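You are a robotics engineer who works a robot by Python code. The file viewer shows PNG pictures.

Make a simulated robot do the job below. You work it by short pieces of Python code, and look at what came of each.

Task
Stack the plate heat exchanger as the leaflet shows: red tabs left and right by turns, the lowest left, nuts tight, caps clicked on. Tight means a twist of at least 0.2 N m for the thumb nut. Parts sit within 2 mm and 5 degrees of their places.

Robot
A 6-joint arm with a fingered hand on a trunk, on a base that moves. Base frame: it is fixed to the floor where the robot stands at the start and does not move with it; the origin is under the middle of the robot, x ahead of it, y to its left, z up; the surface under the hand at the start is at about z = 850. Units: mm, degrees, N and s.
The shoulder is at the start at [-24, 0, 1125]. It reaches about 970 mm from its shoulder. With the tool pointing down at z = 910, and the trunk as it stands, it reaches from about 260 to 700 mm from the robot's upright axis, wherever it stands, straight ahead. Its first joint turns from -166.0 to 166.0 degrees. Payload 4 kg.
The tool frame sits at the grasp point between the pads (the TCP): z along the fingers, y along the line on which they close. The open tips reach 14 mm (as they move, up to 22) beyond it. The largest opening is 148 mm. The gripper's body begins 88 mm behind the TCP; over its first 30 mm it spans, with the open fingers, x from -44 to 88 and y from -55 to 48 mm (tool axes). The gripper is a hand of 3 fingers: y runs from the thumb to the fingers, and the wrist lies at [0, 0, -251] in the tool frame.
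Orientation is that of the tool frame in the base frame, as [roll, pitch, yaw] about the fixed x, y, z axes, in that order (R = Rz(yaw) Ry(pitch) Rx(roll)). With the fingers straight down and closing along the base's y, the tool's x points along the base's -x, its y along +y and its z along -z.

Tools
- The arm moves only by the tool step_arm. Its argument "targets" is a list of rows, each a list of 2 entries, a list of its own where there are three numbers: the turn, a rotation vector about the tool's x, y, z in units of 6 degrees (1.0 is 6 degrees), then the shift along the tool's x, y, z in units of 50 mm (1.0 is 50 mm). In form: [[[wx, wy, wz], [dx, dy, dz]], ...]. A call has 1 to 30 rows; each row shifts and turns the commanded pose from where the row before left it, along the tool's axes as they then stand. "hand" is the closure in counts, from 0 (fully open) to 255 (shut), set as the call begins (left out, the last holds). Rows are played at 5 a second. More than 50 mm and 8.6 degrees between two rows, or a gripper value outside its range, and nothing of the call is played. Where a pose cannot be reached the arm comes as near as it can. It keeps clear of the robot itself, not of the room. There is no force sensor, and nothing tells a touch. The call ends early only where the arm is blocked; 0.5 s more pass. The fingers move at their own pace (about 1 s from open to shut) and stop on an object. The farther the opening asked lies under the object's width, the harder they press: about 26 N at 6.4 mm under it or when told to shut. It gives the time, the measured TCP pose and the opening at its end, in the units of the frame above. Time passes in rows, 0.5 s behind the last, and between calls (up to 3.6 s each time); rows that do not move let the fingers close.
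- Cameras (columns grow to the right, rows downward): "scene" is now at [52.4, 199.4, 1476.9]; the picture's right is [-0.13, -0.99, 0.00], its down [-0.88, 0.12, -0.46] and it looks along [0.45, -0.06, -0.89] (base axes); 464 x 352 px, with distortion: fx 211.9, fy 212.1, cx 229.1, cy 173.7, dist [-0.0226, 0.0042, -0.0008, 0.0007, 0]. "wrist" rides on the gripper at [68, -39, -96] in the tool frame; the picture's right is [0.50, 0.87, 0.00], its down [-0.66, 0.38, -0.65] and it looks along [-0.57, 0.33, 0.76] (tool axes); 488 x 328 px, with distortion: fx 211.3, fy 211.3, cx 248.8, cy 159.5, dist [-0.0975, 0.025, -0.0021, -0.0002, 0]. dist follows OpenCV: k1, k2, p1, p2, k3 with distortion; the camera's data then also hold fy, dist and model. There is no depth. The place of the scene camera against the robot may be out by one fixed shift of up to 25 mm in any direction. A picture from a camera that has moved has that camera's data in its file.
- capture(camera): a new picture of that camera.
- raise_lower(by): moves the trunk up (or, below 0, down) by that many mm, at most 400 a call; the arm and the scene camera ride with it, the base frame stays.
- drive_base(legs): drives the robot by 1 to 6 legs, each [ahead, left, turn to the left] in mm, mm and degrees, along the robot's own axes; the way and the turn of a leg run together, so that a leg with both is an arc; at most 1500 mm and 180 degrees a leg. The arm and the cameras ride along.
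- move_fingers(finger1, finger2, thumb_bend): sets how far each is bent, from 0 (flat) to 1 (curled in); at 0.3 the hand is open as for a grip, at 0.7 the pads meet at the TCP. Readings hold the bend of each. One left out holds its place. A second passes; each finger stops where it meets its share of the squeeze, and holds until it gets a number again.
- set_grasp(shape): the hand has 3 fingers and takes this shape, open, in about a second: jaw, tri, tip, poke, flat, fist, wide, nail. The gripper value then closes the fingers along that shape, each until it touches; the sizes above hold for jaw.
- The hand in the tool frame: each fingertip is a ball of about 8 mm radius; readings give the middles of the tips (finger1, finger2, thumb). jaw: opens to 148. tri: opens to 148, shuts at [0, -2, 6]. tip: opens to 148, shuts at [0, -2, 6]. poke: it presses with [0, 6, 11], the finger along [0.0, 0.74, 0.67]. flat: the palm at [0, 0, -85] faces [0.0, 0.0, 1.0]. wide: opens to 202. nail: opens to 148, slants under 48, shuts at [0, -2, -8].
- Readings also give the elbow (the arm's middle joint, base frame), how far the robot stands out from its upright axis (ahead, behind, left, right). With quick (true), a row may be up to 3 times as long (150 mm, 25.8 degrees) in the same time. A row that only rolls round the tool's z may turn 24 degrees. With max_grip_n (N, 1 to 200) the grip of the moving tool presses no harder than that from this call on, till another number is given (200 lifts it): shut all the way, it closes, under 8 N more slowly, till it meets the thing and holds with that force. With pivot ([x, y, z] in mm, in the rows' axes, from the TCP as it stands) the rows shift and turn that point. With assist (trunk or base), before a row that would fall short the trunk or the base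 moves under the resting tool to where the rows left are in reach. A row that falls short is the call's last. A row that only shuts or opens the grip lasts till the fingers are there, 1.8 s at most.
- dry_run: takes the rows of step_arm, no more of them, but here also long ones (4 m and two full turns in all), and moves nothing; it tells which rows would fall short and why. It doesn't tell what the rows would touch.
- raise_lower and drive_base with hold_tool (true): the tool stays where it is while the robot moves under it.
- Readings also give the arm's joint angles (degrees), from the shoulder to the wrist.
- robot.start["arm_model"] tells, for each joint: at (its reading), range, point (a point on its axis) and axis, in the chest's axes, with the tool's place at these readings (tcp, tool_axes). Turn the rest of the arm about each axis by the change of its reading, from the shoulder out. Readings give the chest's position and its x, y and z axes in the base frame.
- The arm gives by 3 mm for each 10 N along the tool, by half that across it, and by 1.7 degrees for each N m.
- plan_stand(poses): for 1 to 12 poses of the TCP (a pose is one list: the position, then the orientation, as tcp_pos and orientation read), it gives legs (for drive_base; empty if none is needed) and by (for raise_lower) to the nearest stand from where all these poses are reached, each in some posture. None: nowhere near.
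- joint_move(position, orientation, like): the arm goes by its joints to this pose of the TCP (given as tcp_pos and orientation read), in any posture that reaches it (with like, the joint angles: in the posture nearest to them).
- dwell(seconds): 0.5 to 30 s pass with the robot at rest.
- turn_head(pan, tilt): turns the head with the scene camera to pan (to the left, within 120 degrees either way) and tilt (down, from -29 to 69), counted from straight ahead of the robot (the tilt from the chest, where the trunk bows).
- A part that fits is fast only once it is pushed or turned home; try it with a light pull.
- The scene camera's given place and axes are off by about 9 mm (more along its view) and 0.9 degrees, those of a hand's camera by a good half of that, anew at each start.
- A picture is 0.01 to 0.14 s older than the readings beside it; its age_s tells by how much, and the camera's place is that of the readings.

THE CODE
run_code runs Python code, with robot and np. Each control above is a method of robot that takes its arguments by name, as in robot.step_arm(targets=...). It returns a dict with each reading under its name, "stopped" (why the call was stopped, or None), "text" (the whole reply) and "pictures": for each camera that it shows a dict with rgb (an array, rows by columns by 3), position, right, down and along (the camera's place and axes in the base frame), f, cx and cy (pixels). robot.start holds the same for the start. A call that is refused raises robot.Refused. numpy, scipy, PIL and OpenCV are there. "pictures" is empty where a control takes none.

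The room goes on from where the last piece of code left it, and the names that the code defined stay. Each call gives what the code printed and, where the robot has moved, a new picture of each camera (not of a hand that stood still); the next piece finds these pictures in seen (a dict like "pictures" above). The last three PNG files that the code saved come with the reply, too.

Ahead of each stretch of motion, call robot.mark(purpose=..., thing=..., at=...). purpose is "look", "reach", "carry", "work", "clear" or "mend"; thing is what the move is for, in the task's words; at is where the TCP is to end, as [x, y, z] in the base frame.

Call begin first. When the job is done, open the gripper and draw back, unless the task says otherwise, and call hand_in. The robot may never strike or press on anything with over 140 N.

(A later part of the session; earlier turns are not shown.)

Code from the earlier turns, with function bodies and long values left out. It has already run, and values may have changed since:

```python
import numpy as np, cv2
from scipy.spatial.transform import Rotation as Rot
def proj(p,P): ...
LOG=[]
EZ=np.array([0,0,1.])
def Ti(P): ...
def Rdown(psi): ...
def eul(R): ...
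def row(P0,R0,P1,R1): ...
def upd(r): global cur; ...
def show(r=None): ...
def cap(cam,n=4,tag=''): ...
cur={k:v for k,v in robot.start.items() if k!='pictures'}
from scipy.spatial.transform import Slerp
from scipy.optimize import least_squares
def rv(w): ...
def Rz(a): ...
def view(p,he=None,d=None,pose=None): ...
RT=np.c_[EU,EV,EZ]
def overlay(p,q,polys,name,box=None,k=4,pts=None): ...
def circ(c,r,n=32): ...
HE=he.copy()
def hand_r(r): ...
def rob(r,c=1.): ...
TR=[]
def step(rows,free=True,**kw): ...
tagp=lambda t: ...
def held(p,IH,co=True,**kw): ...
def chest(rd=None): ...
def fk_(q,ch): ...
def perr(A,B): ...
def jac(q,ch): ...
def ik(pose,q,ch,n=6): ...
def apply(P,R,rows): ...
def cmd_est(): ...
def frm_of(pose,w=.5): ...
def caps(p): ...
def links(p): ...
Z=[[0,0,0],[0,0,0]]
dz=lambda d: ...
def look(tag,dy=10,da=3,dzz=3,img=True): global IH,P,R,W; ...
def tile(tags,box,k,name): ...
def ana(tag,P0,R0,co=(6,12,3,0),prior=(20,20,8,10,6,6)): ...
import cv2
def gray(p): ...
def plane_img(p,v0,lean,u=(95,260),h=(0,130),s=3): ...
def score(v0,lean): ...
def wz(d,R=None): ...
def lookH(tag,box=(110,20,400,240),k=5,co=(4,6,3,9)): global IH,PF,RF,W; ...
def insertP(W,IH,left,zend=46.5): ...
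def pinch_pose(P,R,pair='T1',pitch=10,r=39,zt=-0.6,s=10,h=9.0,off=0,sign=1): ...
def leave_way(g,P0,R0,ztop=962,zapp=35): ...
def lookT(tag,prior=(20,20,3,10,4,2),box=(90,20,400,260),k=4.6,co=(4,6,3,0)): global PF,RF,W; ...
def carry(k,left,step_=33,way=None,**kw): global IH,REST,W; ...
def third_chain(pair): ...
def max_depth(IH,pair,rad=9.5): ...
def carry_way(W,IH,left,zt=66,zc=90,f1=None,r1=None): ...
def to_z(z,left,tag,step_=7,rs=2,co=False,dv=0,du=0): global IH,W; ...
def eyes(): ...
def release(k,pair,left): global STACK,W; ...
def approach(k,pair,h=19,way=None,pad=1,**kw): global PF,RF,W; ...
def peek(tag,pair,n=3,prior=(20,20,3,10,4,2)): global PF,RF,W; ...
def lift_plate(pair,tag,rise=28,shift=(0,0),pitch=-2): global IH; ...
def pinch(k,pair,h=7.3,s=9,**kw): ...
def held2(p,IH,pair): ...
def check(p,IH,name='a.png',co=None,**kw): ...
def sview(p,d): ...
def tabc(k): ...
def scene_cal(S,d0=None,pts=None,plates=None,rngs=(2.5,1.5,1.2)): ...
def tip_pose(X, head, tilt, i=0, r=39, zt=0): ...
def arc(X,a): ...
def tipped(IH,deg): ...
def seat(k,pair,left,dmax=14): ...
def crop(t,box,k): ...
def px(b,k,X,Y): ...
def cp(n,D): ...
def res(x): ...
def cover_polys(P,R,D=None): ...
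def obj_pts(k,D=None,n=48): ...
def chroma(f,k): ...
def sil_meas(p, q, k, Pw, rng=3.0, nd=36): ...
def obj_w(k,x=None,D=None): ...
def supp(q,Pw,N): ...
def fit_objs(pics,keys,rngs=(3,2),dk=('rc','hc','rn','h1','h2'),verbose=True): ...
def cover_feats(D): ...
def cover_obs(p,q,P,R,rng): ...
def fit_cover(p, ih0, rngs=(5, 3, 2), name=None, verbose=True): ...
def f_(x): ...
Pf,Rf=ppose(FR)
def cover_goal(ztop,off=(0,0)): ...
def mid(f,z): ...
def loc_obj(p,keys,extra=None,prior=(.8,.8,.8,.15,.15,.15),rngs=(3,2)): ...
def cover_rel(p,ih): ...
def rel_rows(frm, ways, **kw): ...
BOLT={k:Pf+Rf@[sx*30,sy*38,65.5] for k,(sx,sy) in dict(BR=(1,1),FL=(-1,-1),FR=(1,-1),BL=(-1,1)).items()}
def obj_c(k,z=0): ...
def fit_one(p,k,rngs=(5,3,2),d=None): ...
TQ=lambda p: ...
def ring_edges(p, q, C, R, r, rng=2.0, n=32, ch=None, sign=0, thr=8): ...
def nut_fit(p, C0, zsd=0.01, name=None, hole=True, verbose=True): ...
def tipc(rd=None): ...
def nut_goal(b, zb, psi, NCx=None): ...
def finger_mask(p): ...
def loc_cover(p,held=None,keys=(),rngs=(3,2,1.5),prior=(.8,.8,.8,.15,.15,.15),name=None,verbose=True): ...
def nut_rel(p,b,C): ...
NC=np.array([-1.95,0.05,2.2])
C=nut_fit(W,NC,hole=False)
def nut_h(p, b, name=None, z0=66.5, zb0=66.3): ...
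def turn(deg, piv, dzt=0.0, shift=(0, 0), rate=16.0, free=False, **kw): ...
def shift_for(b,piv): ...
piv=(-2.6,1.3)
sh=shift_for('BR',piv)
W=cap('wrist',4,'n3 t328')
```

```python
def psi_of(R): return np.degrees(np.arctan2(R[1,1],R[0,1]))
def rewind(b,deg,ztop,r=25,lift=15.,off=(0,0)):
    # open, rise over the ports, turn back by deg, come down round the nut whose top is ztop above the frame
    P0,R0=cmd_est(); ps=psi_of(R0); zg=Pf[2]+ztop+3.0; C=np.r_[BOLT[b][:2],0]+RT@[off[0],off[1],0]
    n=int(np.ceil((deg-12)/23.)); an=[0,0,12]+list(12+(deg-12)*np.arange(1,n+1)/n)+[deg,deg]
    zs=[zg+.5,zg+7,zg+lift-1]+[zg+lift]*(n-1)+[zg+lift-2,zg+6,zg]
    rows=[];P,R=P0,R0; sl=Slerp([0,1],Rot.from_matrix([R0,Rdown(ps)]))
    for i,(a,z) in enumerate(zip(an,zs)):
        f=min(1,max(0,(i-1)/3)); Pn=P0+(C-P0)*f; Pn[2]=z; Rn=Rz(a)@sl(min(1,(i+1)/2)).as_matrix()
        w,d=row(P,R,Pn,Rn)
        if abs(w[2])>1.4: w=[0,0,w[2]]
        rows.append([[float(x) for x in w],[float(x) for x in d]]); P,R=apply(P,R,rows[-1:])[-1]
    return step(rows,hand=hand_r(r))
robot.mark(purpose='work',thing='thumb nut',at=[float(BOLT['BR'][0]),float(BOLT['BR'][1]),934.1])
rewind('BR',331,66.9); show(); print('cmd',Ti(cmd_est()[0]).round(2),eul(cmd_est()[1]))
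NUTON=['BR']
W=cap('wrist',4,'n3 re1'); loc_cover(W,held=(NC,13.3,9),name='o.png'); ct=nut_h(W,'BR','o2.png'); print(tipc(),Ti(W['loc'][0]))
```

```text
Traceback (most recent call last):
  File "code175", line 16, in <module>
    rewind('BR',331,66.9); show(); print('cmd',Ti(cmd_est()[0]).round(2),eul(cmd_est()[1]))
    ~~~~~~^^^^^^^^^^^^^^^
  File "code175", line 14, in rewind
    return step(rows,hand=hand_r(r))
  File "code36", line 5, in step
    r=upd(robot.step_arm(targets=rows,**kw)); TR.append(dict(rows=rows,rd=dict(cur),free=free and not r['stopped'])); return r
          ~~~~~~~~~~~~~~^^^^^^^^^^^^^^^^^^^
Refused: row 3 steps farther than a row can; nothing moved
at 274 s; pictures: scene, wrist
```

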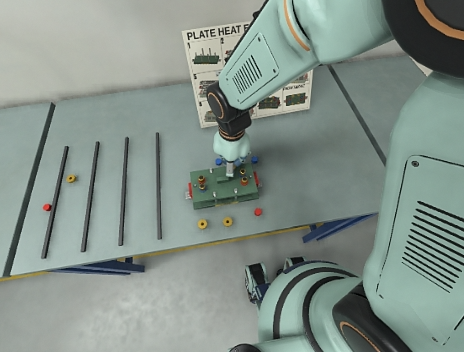

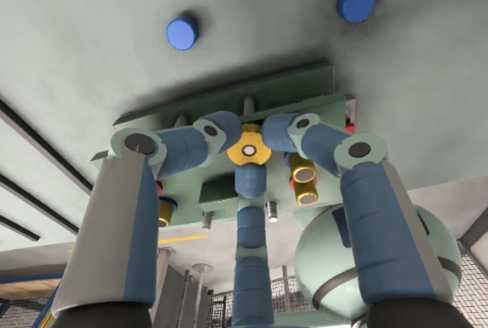

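```python
def rewind(b,deg,ztop,r=25,lift=15.,off=(0,0)):
    # open, rise over the ports, turn back by deg, come down round the nut whose top is ztop above the frame
    P0,R0=cmd_est(); ps=psi_of(R0); zg=Pf[2]+ztop+3.0; C=np.r_[BOLT[b][:2],0]+RT@[off[0],off[1],0]
    n=int(np.ceil((deg-8-4)/23.5)); an=[0,0,8]+list(8+(deg-12)*np.arange(1,n+1)/n)+[deg,deg]
    zs=[zg+.5,zg+7,zg+lift]+[zg+lift]*n+[zg+6.5,zg]
    rows=[];P,R=P0,R0; sl=Slerp([0,1],Rot.from_matrix([R0,Rdown(ps)]))
    for i,(a,z) in enumerate(zip(an,zs)):
        f=[0,.3,1][min(i,2)]; Pn=P0+(C-P0)*f; Pn[2]=z; Rn=Rz(a)@sl(min(1,(i+1)/2)).as_matrix()
        w,d=row(P,R,Pn,Rn)
        if abs(w[2])>1.4: w=[0,0,w[2]]; d=[0,0,0]
        rows.append([[float(x) for x in w],[float(x) for x in d]]); P,R=apply(P,R,rows[-1:])[-1]
    return step(rows,hand=hand_r(r))
rewind('BR',331,66.9); show(); print('cmd',Ti(cmd_est()[0]).round(2),eul(cmd_est()[1]))
NUTON=['BR']
W=cap('wrist',4,'n3 re1'); loc_cover(W,held=(NC,13.3,9),name='o.png'); ct=nut_h(W,'BR','o2.png'); print(tipc(),Ti(W['loc'][0]))
```

```text
t 278.7 stopped None tcp [485.8, 18.4, 933.6] uvz [184.6 -56.7 933.6] ori [179.9, 0.1, -37.0] w 34.2 jaw bend [0.61, 0.61, 0.61] 
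 tips [[22.0, 11.9, 6.4], [-20.4, 11.3, 4.5], [0.8, -24.4, 6.1]] 
 q [-24.3, 17.9, 0.0, 120.7, -5.3, 34.6, -168.3] base [295.4, -328.7, 36.5] chest [251.3, -361.5, 1129.3]
cmd [184.28 -58.18 934.07] [179.99598089   0.00077546 -37.08604053]
n3 re1 loc d [-0.89 -0.91  0.76 -0.19  0.02 -0.05] sd [0.18 0.17 0.21 0.11 0.13 0.11] {'port': (23, 0.52), 'near': (4, 0.16), 'hole': (17, 0.35), 'bolt': (32, 0.23), 'edge': (31, 0.12)} []
n3 re1 nut top 67.13 lat 0.17 r 4.20 13.26 | bolt end 66.76 lat 0.10 r 3.04 | nut-bolt 0.37 32 32 32
   nut top in tool [0.15 0.32 4.09]
[ 0.97 -0.16  5.67 24.24] [184.15313337 -58.05354149 935.39556173]
at 279 s; pictures: scene, wrist, o.png, o2.png
```

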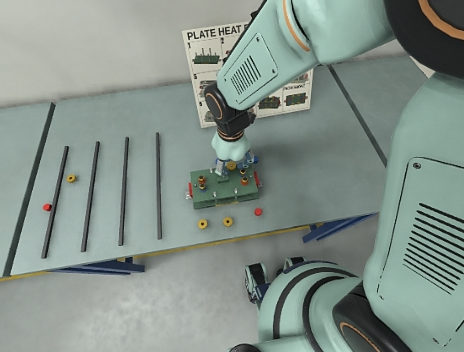

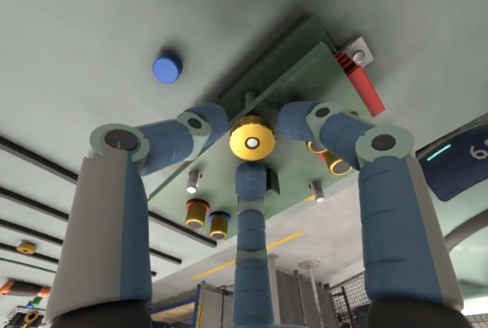

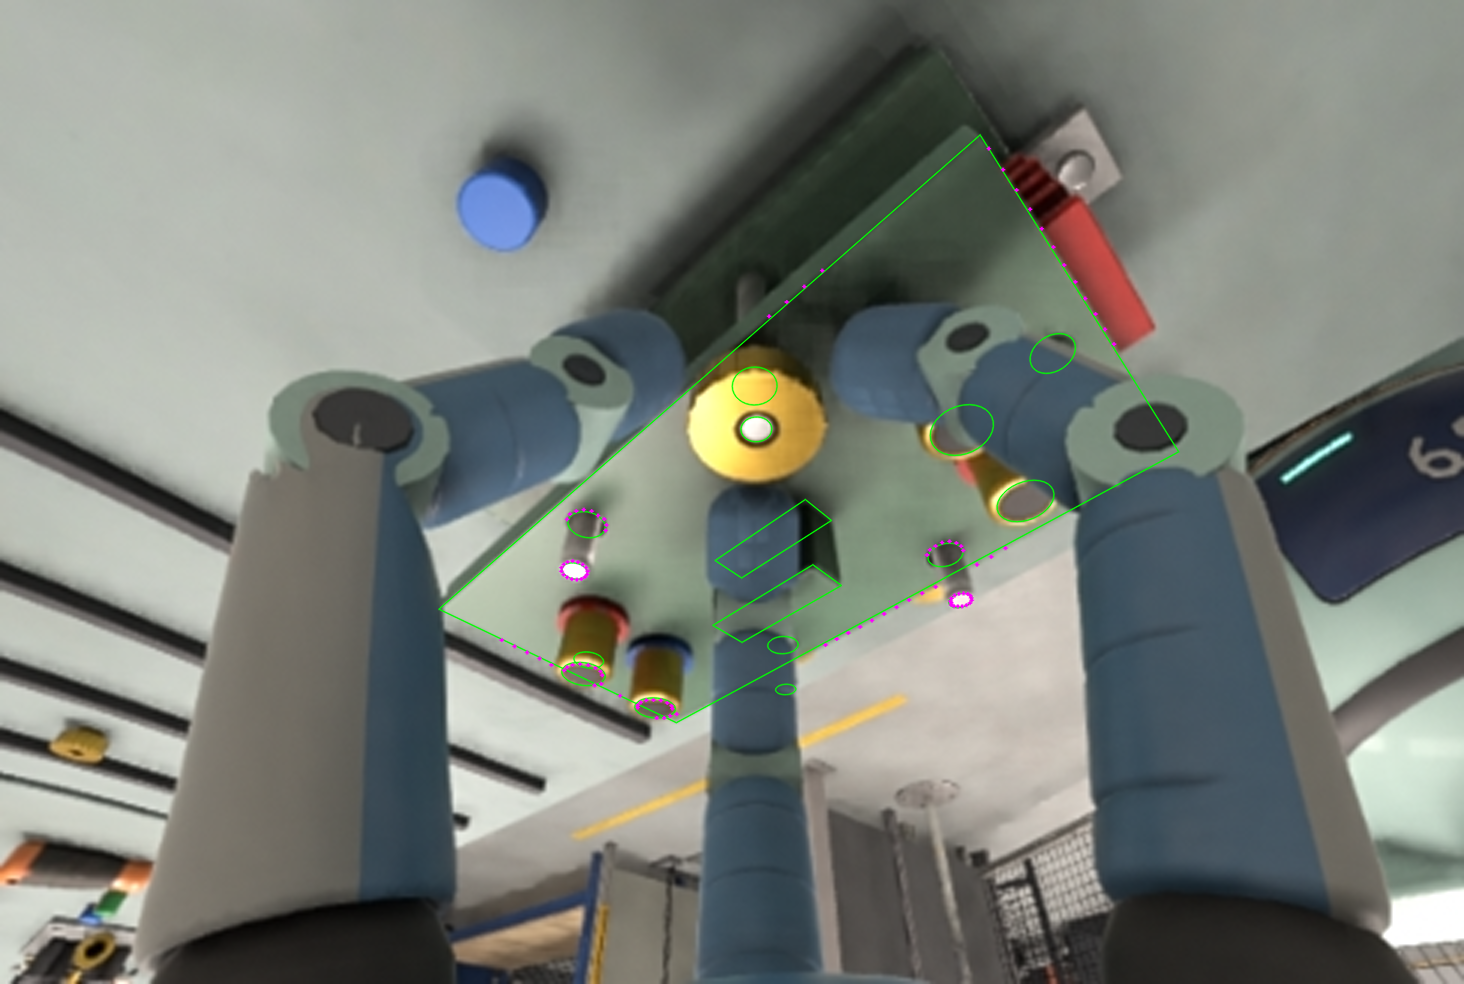

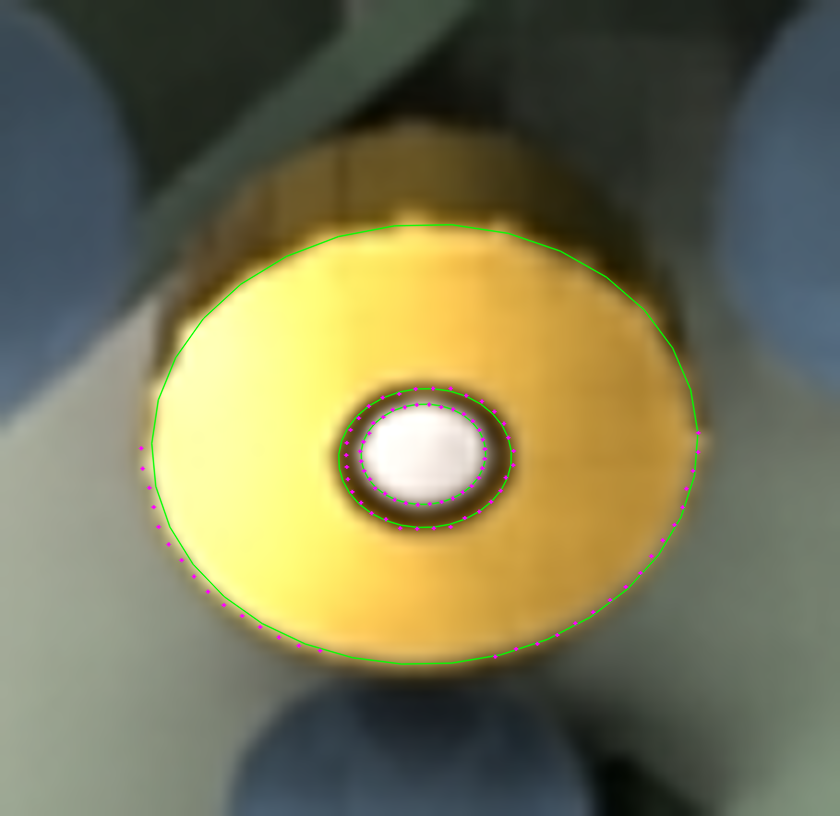

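```python
step([wz(-.9)]+[Z],free=False,hand=255); show()
W=cap('wrist',4,'n3 g2'); loc_cover(W,held=(NC,13.3,9)); ct=nut_h(W,'BR'); print(tipc(),Ti(W['loc'][0]))
piv=(-1,.3); sh=shift_for('BR',piv); print(sh)
turn(150,piv,dzt=.5,shift=sh,rate=20); show(); print('cmd',Ti(cmd_est()[0]).round(2),eul(cmd_est()[1]))
W=cap('wrist',4,'n3 t480'); loc_cover(W,held=(NC,13.3,9),name='o.png'); ct=nut_h(W,'BR'); print(tipc(),Ti(W['loc'][0]))
tile(['n3 g2','n3 t480'],(210,105,290,180),9,'t.png')
```

```text
t 280.0 stopped None tcp [484.6, 19.2, 932.7] uvz [183.3 -57.2 932.7] ori [180.0, 0.1, -37.1] w 21.9 jaw bend [0.65, 0.66, 0.64] 
 tips [[14.3, 8.8, 4.6], [-15.0, 7.0, 4.2], [-0.1, -16.6, 5.7]] 
 q [-24.4, 18.0, 0.0, 120.9, -5.4, 34.3, -168.0] base [295.4, -328.7, 36.5] chest [252.5, -360.0, 1129.0]
n3 g2 loc d [-0.65 -1.38  0.8  -0.21  0.02 -0.  ] sd [0.18 0.17 0.21 0.12 0.13 0.11] {'port': (22, 0.36), 'near': (4, 0.24), 'hole': (5, 0.31), 'bolt': (32, 0.12), 'edge': (27, 0.23)} []
n3 g2 nut top 66.93 lat 0.23 r 4.21 13.10 | bolt end 66.60 lat 0.09 r 3.07 | nut-bolt 0.33 32 14 32
   nut top in tool [ 0.82 -0.03  2.62]
[ 0.13  0.05  4.83 16.65] [183.65854538 -58.62318199 933.73937275]
[ 0.97772241 -0.25807929]
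t 282.3 stopped None tcp [478.4, 17.4, 931.8] uvz [181.  -63.3 931.8] ori [-179.6, 0.0, 172.7] w 21.8 jaw bend [0.69, 0.63, 0.65] 
 tips [[6.7, 11.1, 2.6], [-24.3, 0.4, 5.4], [0.1, -13.6, 4.3]] 
 q [-24.8, 18.1, 0.0, 121.2, -5.5, 34.4, -17.1] base [295.3, -328.6, 36.5] chest [250.0, -360.4, 1129.5]
cmd [183.79 -59.15 932.67] [-179.99690708   -0.00268112  172.91395943]
n3 t480 loc d [-0.82 -0.89  0.95  0.2   0.04  0.02] sd [0.06 0.08 0.12 0.08 0.12 0.05] {'edge': (42, 0.17), 'port': (46, 0.12), 'hole': (10, 0.2), 'bolt': (8, 0.76)} []
n3 t480 nut top 67.57 lat -0.31 r 4.09 12.99 | bolt end 67.83 lat -0.36 r 2.99 | nut-bolt -0.25 32 13 32
   nut top in tool [-6.75  1.72  0.89]
[-7.38  1.63  4.1  16.97] [181.07918283 -64.32403709 932.6656098 ]
at 282 s; pictures: scene, wrist, o.png, t.png
```

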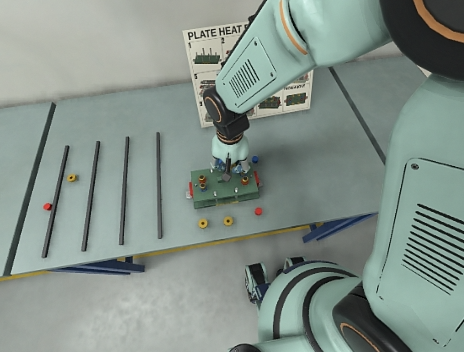

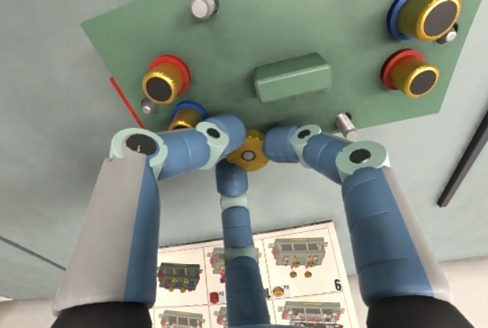

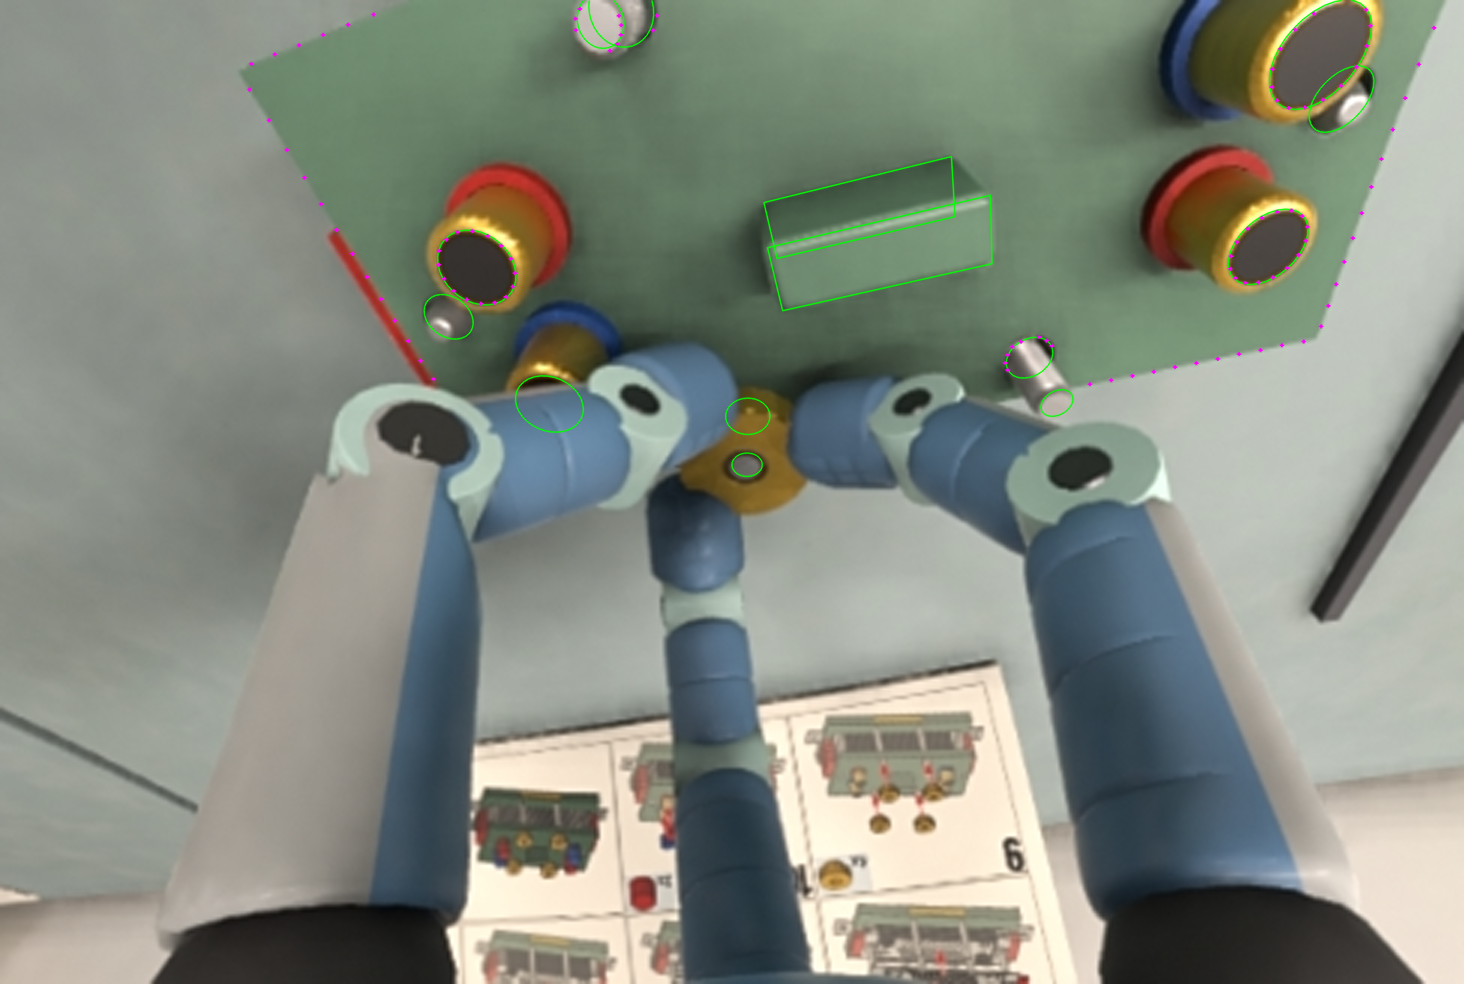

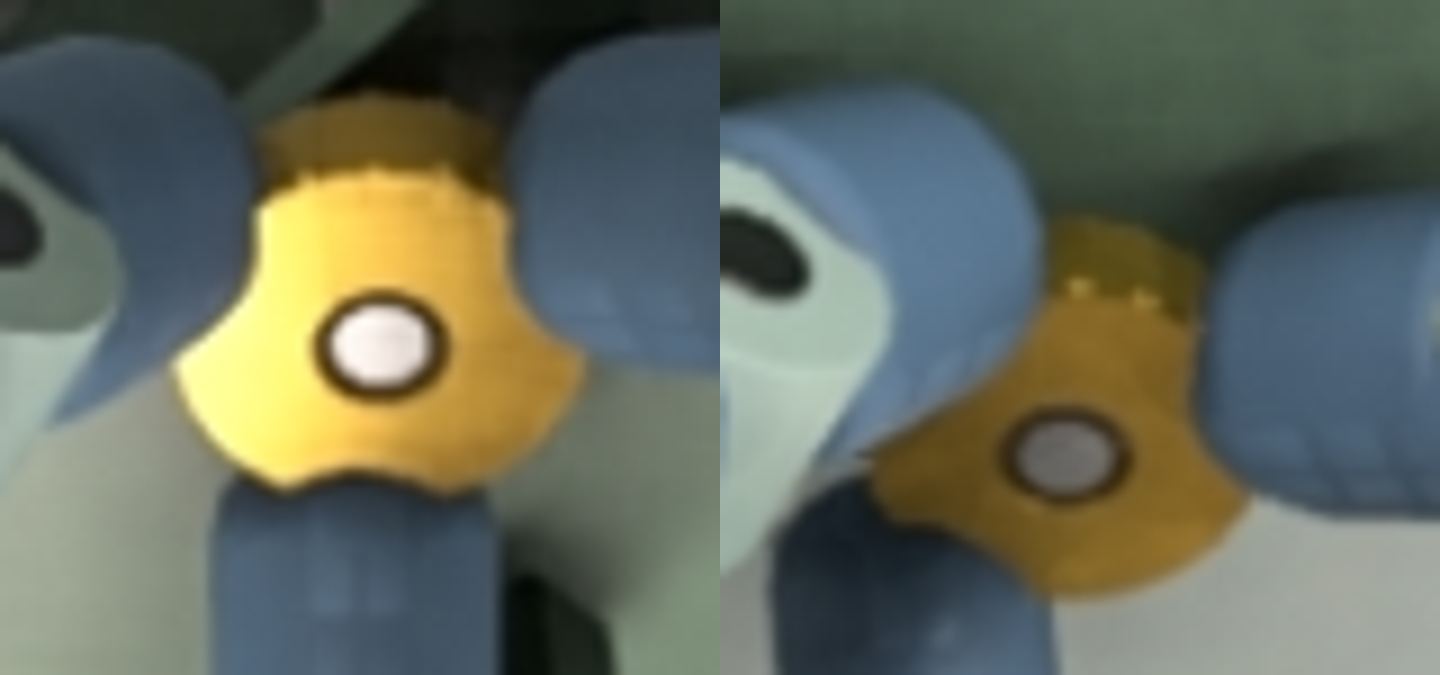

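```python
for p in LOG:
    if p['cam']=='wrist' and any(p['tag'].startswith(s) for s in('lift','grip','n3','cover')):
        t=np.array(p['rd']['fingertips']); print(p['tag'],p['rd']['shape'],'r',np.round([t[0]@[.866,.5,0],t[1]@[-.866,.5,0],-t[2,1]],1),'lat',np.round([t[0]@[-.5,.866,0],t[1]@[-.5,-.866,0],t[2,0]],1),'z',t[:,2],p['rd']['bend'])
import linecache
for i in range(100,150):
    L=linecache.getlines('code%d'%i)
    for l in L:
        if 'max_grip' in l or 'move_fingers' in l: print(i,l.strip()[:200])
```

```text
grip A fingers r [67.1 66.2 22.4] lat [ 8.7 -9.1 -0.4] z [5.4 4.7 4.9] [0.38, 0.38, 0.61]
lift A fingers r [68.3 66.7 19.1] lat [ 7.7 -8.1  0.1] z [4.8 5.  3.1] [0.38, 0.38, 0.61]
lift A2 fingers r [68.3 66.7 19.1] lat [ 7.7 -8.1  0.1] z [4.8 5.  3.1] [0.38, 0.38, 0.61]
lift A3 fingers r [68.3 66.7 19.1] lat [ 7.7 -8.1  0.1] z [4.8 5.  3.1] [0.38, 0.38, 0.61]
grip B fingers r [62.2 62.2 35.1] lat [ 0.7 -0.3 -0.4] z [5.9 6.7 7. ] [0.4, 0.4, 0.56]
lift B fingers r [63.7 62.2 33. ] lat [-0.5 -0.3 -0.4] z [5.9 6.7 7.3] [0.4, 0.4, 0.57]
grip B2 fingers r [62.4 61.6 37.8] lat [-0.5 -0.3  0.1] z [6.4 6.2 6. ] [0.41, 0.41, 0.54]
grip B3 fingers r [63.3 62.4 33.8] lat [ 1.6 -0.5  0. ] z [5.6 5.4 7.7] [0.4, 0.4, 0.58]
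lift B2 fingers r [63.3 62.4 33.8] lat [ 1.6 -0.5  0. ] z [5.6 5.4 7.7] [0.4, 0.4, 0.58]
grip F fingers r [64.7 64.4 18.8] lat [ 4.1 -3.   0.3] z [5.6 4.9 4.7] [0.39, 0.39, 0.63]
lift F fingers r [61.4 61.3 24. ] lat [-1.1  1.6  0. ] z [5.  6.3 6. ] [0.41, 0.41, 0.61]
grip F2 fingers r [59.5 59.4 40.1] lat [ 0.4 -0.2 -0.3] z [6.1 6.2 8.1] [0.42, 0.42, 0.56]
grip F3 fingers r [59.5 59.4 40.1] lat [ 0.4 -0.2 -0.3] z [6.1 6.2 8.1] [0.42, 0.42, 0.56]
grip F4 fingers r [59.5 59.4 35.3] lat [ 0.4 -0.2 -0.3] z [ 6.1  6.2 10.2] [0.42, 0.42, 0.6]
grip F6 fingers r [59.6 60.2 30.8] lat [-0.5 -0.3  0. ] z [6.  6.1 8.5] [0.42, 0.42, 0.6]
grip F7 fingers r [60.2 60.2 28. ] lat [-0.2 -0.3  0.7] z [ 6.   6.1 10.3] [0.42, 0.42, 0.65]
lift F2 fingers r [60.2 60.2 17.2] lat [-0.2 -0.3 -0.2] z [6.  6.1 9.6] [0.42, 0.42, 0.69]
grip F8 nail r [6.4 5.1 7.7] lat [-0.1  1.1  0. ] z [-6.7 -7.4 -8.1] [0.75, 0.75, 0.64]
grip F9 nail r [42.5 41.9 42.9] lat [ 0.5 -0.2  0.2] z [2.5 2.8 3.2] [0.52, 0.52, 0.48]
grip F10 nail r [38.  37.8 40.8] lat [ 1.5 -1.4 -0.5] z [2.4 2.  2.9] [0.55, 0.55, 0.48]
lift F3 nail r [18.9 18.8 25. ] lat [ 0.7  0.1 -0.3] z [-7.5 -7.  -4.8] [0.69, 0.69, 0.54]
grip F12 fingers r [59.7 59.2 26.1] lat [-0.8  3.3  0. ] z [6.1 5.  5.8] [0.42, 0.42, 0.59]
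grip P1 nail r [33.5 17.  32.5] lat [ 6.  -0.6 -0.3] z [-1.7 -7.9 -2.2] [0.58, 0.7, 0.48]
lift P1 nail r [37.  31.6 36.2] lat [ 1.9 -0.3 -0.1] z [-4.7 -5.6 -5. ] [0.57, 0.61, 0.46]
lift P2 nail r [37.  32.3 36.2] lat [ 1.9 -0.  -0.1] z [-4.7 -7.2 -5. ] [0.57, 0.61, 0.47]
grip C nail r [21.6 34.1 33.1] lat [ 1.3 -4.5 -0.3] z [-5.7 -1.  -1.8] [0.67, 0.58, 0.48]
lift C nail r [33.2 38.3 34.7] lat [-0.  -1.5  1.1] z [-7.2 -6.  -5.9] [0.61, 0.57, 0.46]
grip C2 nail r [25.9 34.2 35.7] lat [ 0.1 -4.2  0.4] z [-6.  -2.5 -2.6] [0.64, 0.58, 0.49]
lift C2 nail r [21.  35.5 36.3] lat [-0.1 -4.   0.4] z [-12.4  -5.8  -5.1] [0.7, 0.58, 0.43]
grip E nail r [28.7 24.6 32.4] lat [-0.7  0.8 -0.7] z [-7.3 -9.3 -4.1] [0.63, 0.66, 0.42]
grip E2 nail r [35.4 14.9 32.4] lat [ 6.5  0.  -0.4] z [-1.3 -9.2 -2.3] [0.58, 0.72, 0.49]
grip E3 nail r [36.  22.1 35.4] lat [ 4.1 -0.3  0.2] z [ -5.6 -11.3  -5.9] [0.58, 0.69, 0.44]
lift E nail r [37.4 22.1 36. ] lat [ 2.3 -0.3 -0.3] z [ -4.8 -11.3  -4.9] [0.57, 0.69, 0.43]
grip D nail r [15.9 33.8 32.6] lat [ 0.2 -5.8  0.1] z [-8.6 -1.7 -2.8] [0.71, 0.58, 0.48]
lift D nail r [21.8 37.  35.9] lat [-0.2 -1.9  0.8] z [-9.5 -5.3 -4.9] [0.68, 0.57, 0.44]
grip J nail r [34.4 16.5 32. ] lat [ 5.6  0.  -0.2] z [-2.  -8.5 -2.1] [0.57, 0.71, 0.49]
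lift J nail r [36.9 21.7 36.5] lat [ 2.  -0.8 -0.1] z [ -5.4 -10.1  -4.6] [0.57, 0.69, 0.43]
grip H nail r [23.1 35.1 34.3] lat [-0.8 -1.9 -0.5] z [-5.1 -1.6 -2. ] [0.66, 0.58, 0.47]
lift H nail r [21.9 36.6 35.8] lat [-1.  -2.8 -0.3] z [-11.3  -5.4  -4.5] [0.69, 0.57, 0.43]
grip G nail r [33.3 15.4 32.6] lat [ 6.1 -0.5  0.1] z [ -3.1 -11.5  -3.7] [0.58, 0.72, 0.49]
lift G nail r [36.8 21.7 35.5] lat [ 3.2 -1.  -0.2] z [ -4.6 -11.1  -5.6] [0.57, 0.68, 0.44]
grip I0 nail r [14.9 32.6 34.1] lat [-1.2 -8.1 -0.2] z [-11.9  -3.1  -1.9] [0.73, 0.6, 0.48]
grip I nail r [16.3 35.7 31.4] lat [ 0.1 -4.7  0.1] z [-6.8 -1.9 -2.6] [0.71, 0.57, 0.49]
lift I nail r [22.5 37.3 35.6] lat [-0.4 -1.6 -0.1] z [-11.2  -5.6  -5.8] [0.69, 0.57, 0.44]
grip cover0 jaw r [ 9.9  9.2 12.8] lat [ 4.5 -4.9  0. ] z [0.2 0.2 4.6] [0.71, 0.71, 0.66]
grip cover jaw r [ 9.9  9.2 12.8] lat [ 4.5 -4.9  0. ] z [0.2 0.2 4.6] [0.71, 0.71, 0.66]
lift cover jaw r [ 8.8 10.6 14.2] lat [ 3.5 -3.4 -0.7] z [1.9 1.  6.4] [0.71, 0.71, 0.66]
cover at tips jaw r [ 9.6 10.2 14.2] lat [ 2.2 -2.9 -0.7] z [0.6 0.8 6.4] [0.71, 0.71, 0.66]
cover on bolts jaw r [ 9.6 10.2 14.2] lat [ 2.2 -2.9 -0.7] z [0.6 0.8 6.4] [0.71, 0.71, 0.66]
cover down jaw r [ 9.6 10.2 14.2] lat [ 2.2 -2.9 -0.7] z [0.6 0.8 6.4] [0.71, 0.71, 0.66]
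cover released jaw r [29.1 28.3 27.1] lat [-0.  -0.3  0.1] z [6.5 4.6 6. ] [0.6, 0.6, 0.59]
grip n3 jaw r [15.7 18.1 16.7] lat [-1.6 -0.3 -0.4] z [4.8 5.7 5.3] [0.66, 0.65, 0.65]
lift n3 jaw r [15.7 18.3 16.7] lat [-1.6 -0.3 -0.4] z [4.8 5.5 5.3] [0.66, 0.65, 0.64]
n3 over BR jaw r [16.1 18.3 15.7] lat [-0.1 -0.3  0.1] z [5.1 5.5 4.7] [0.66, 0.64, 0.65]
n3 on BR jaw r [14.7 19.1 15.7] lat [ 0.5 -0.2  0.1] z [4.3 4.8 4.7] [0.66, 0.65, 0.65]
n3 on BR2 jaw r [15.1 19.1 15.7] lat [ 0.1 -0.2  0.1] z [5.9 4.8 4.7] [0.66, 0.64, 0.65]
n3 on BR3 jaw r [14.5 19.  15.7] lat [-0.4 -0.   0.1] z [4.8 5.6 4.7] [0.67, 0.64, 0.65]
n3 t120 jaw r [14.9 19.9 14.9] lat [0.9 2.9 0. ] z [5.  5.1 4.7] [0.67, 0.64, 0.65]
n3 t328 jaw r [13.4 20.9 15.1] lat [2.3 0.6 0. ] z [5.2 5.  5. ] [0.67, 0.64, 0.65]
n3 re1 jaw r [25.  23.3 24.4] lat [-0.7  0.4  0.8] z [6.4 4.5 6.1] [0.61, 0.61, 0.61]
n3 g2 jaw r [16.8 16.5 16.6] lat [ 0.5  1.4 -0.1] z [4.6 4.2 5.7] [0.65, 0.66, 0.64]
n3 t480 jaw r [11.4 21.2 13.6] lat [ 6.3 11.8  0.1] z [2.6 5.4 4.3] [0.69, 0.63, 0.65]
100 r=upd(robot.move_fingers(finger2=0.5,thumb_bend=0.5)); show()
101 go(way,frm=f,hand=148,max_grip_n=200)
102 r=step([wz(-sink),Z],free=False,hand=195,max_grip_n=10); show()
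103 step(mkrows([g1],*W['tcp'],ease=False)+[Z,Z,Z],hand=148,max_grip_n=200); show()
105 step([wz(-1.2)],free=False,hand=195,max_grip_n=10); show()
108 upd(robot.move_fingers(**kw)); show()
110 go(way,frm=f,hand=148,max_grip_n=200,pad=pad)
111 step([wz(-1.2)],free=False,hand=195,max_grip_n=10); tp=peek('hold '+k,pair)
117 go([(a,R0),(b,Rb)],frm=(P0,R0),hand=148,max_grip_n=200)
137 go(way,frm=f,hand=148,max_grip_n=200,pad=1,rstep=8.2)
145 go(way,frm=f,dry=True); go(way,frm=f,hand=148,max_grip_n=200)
at 282 s; pictures: none, as the robot has not moved
```

```python
def fing(rd=None):
    t=np.array((rd or cur)['fingertips']); c=tipc(rd); an=np.degrees(np.arctan2(t[:,1]-c[1],t[:,0]-c[0]))-[30,150,-90]
    print('  r',np.round([t[0]@[.866,.5,0],t[1]@[-.866,.5,0],-t[2,1]],1),'lat',np.round([t[0]@[-.5,.866,0],t[1]@[-.5,-.866,0],t[2,0]],1),'centre',c,'lead deg',((an+180)%360-180).round(0))
def state(tag,b,name=None):
    global W
    W=cap('wrist',4,tag); loc_cover(W,held=(np.array([tipc()[0],tipc()[1],2.2]),13.3,9),name=name,verbose=False); ct=nut_h(W,b); fing()
    P,R=cmd_est(); print('  J7',cur['joint angles'][6],'psi %.1f'%psi_of(R),'actual-cmd in tool',(R.T@(W['loc'][0]-P)).round(2),'yaw lag %.2f'%((psi_of(W['loc'][1])-psi_of(R)+180)%360-180),'chest',cur['chest position'])
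    return ct
turn(40,piv,dzt=0,rate=14); ct=state('n3 t520','BR','o.png')
tile(['n3 t480','n3 t520'],(205,105,295,190),8,'t.png')
```

```text
n3 t520 nut top 67.02 lat 0.32 r 4.05 13.07 | bolt end 67.50 lat 0.23 r 2.97 | nut-bolt -0.48 32 14 32
   nut top in tool [-4.84  1.34  1.95]
  r [13.  20.8 13.6] lat [ 5.2 10.5  0.1] centre [-6.16  2.39  4.17 17.17] lead deg [ 0. 34. 21.]
  J7 22.5 psi 42.9 actual-cmd in tool [ 4.   -0.77 -0.49] yaw lag 0.06 chest [251.5, -358.9, 1130.3]
at 283 s; pictures: scene, wrist, o.png, t.png
```

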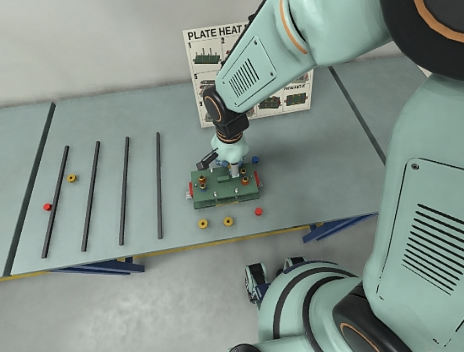

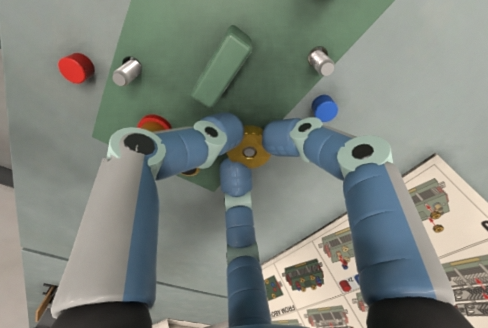

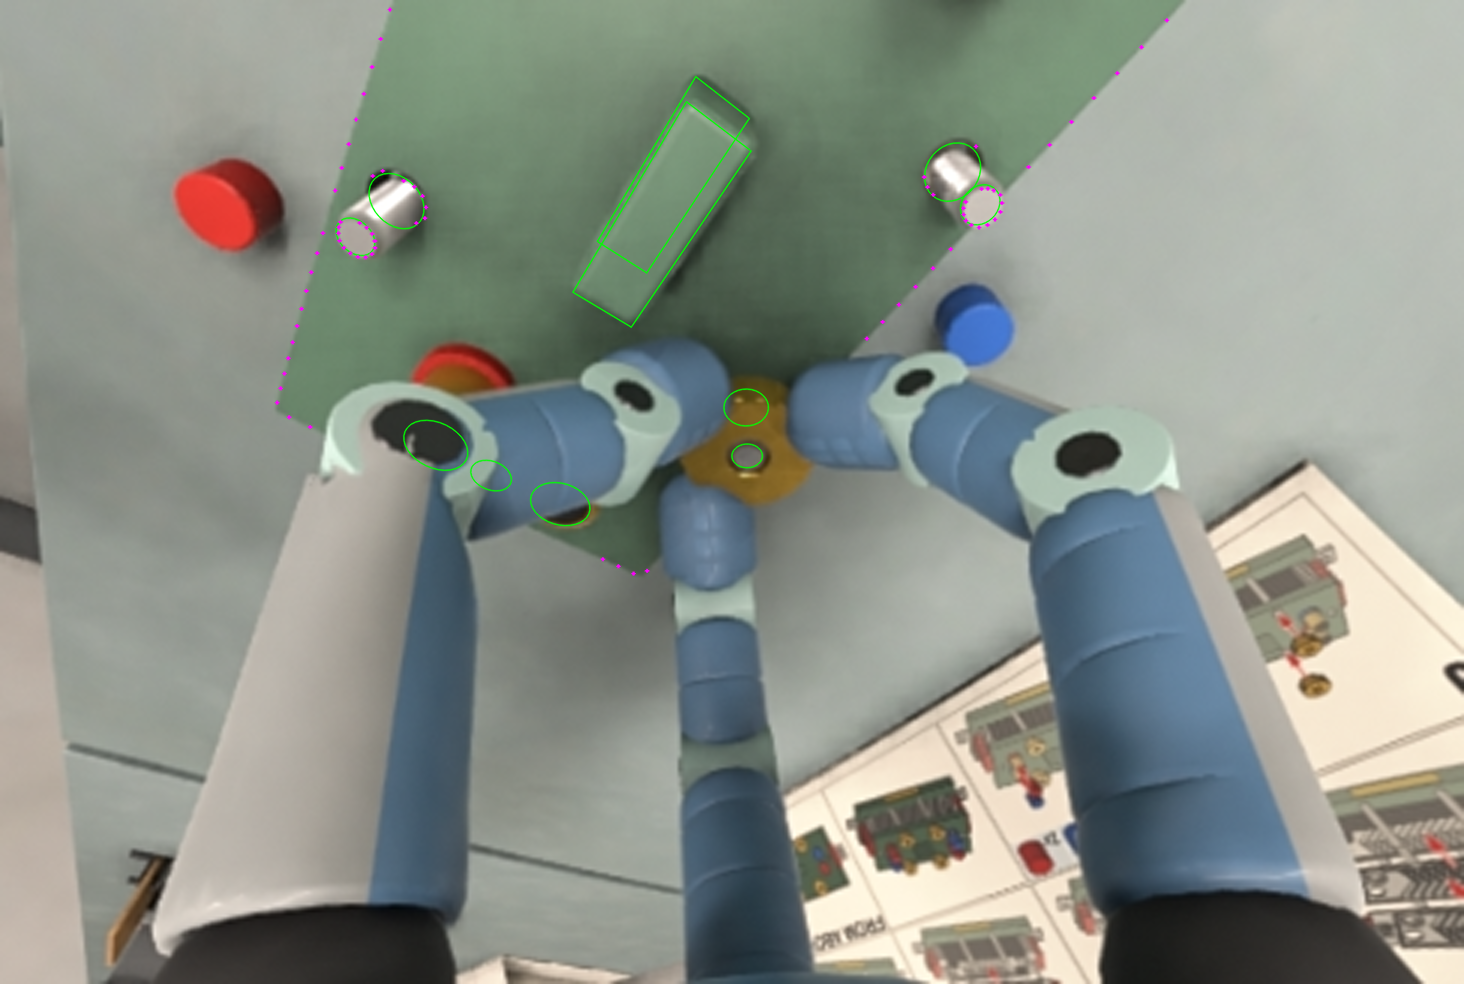

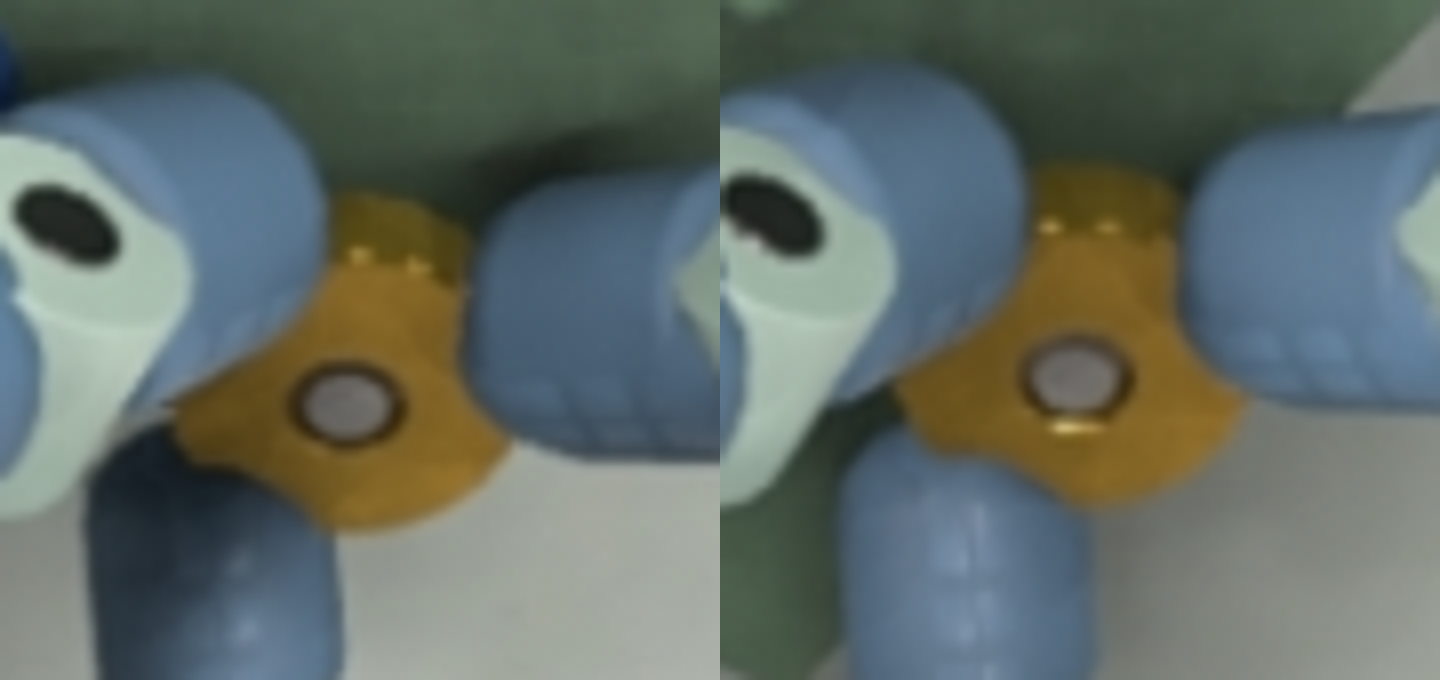

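```python
turn(140,piv,dzt=.3,rate=18); ct=state('n3 t660','BR','o.png')
tile(['n3 t520','n3 t660'],(205,105,295,190),8,'t.png')
```

```text
n3 t660 nut top 66.48 lat 0.05 r 4.32 13.11 | bolt end 67.08 lat 0.19 r 2.93 | nut-bolt -0.60 20 11 23
   nut top in tool [-4.66  1.13  6.67]
  r [13.3 15.7 10.1] lat [ 8.2 10.9 -0.3] centre [-4.99  4.56  2.57 15.4 ] lead deg [ 6. 54. 18.]
  J7 162.7 psi -97.1 actual-cmd in tool [ 3.62 -0.73 -5.01] yaw lag -0.32 chest [251.7, -362.2, 1129.3]
at 286 s; pictures: scene, wrist, o.png, t.png
```

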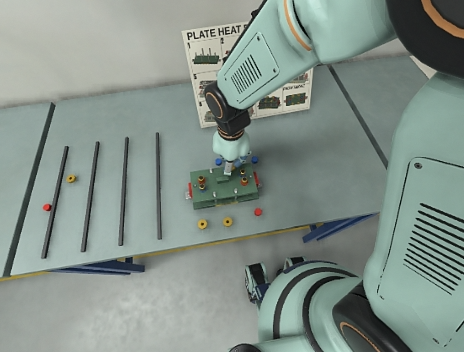

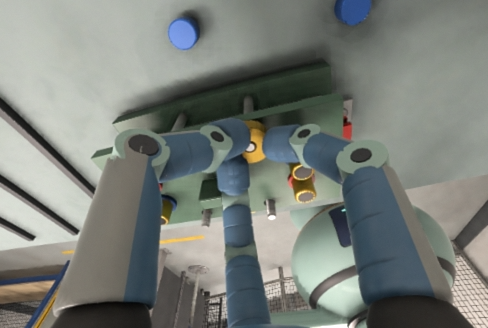

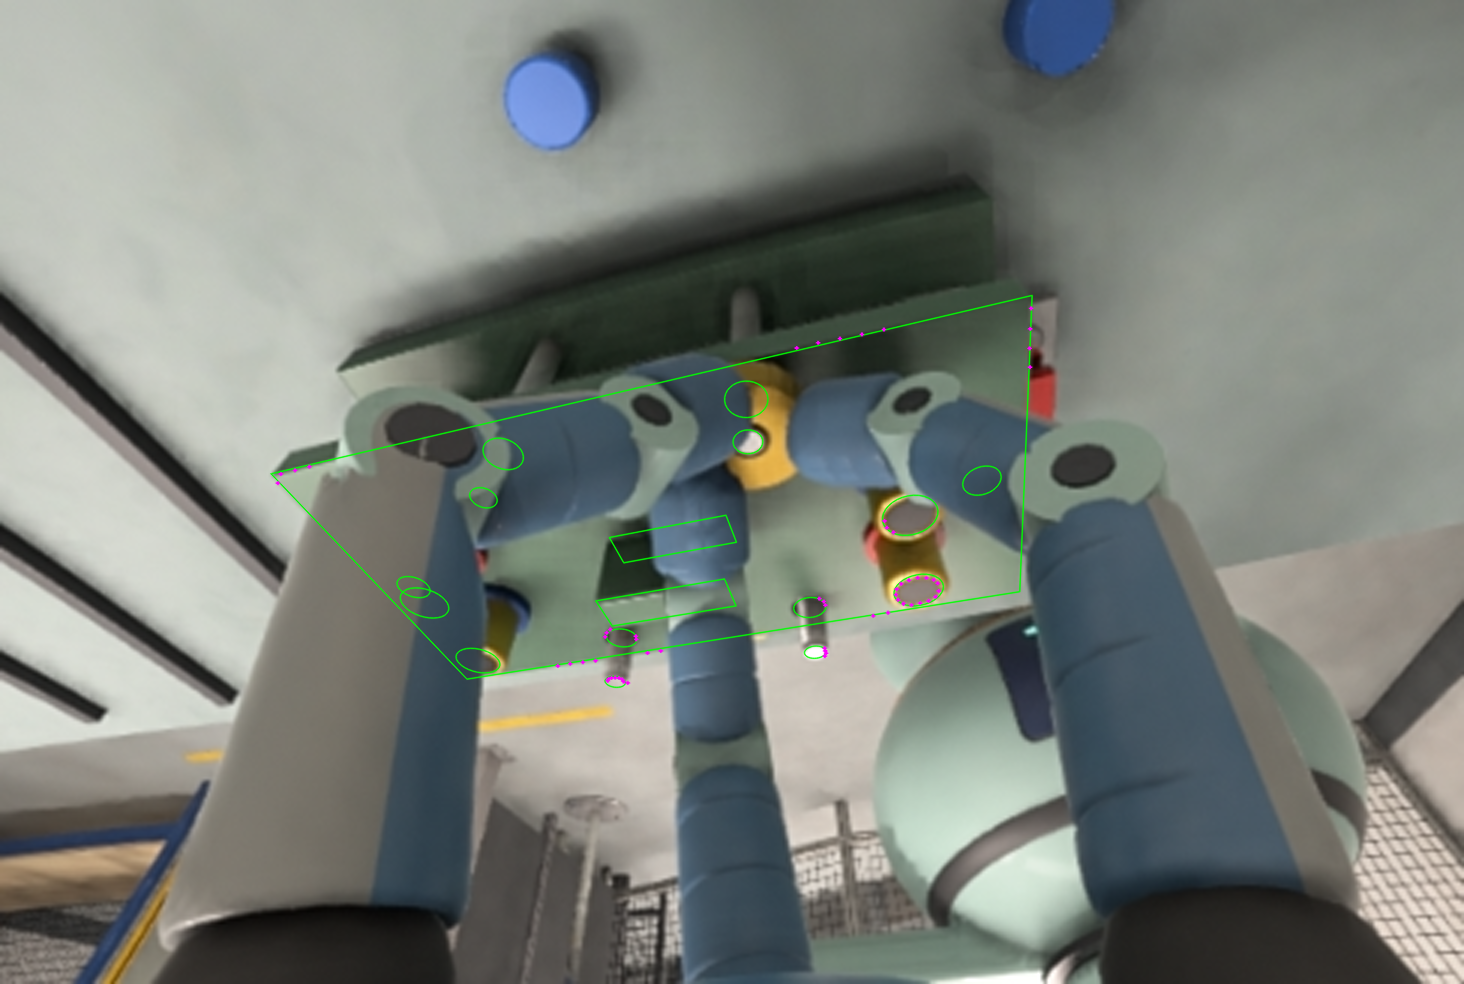

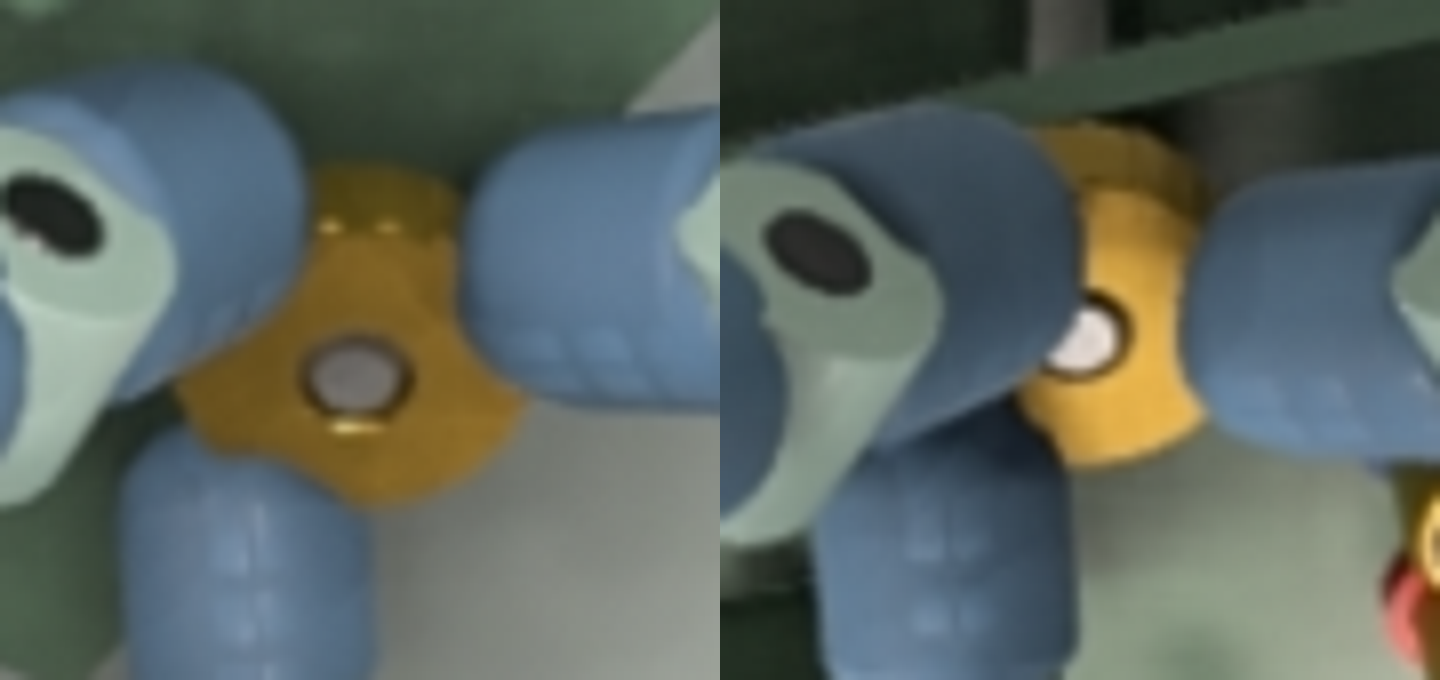

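```python
def rewind(b,deg,ztop,r=25,lift=15.,off=(0,0),z1=None,depth=3.,**kw):
    # open, rise over the ports, turn back by deg, come down round the nut whose top is ztop above the frame
    P0,R0=cmd_est(); ps=psi_of(R0); zg=Pf[2]+ztop+6-depth; C=np.r_[BOLT[b][:2],0]+RT@[off[0],off[1],0]
    n=int(np.ceil((deg-8-4)/23.5)); an=[0,0,8]+list(8+(deg-12)*np.arange(1,n+1)/n)+[deg,deg]
    zs=[zg+.5 if z1 is None else z1,zg+9,zg+lift]+[zg+lift]*n+[zg+6.5,zg]
    rows=[];P,R=P0,R0; sl=Slerp([0,1],Rot.from_matrix([R0,Rdown(ps)]))
    for i,(a,z) in enumerate(zip(an,zs)):
        f=[0,.3,1][min(i,2)]; Pn=P0+(C-P0)*f; Pn[2]=z; Rn=Rz(a)@sl(min(1,(i+1)/2)).as_matrix()
        w,d=row(P,R,Pn,Rn)
        if abs(w[2])>1.4: w=[0,0,w[2]]; d=[0,0,0]
        rows.append([[float(x) for x in w],[float(x) for x in d]]); P,R=apply(P,R,rows[-1:])[-1]
    return step(rows,hand=hand_r(r),**kw)
robot.mark(purpose='work',thing='thumb nut',at=[float(BOLT['BR'][0]),float(BOLT['BR'][1]),932.5])
rewind('BR',274,66.3,z1=937.5,depth=4,lift=17); ct=state('n3 re2','BR','o.png')
tile(['n3 re1','n3 re2'],(215,105,290,175),10,'t.png')
```

```text
n3 re2 nut top 66.10 lat -0.55 r 4.21 13.20 | bolt end 66.60 lat -0.62 r 3.04 | nut-bolt -0.50 32 30 32
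   nut top in tool [-0.89 -0.5   3.54]
  r [24.3 24.4 24.9] lat [-0.1  0.6  0.2] centre [-0.03 -0.36  6.13 24.54] lead deg [1. 1. 1.]
  J7 -111.9 psi 176.9 actual-cmd in tool [ 0.58  0.02 -1.33] yaw lag -0.08 chest [252.0, -361.7, 1129.2]
at 290 s; pictures: scene, wrist, o.png, t.png
```

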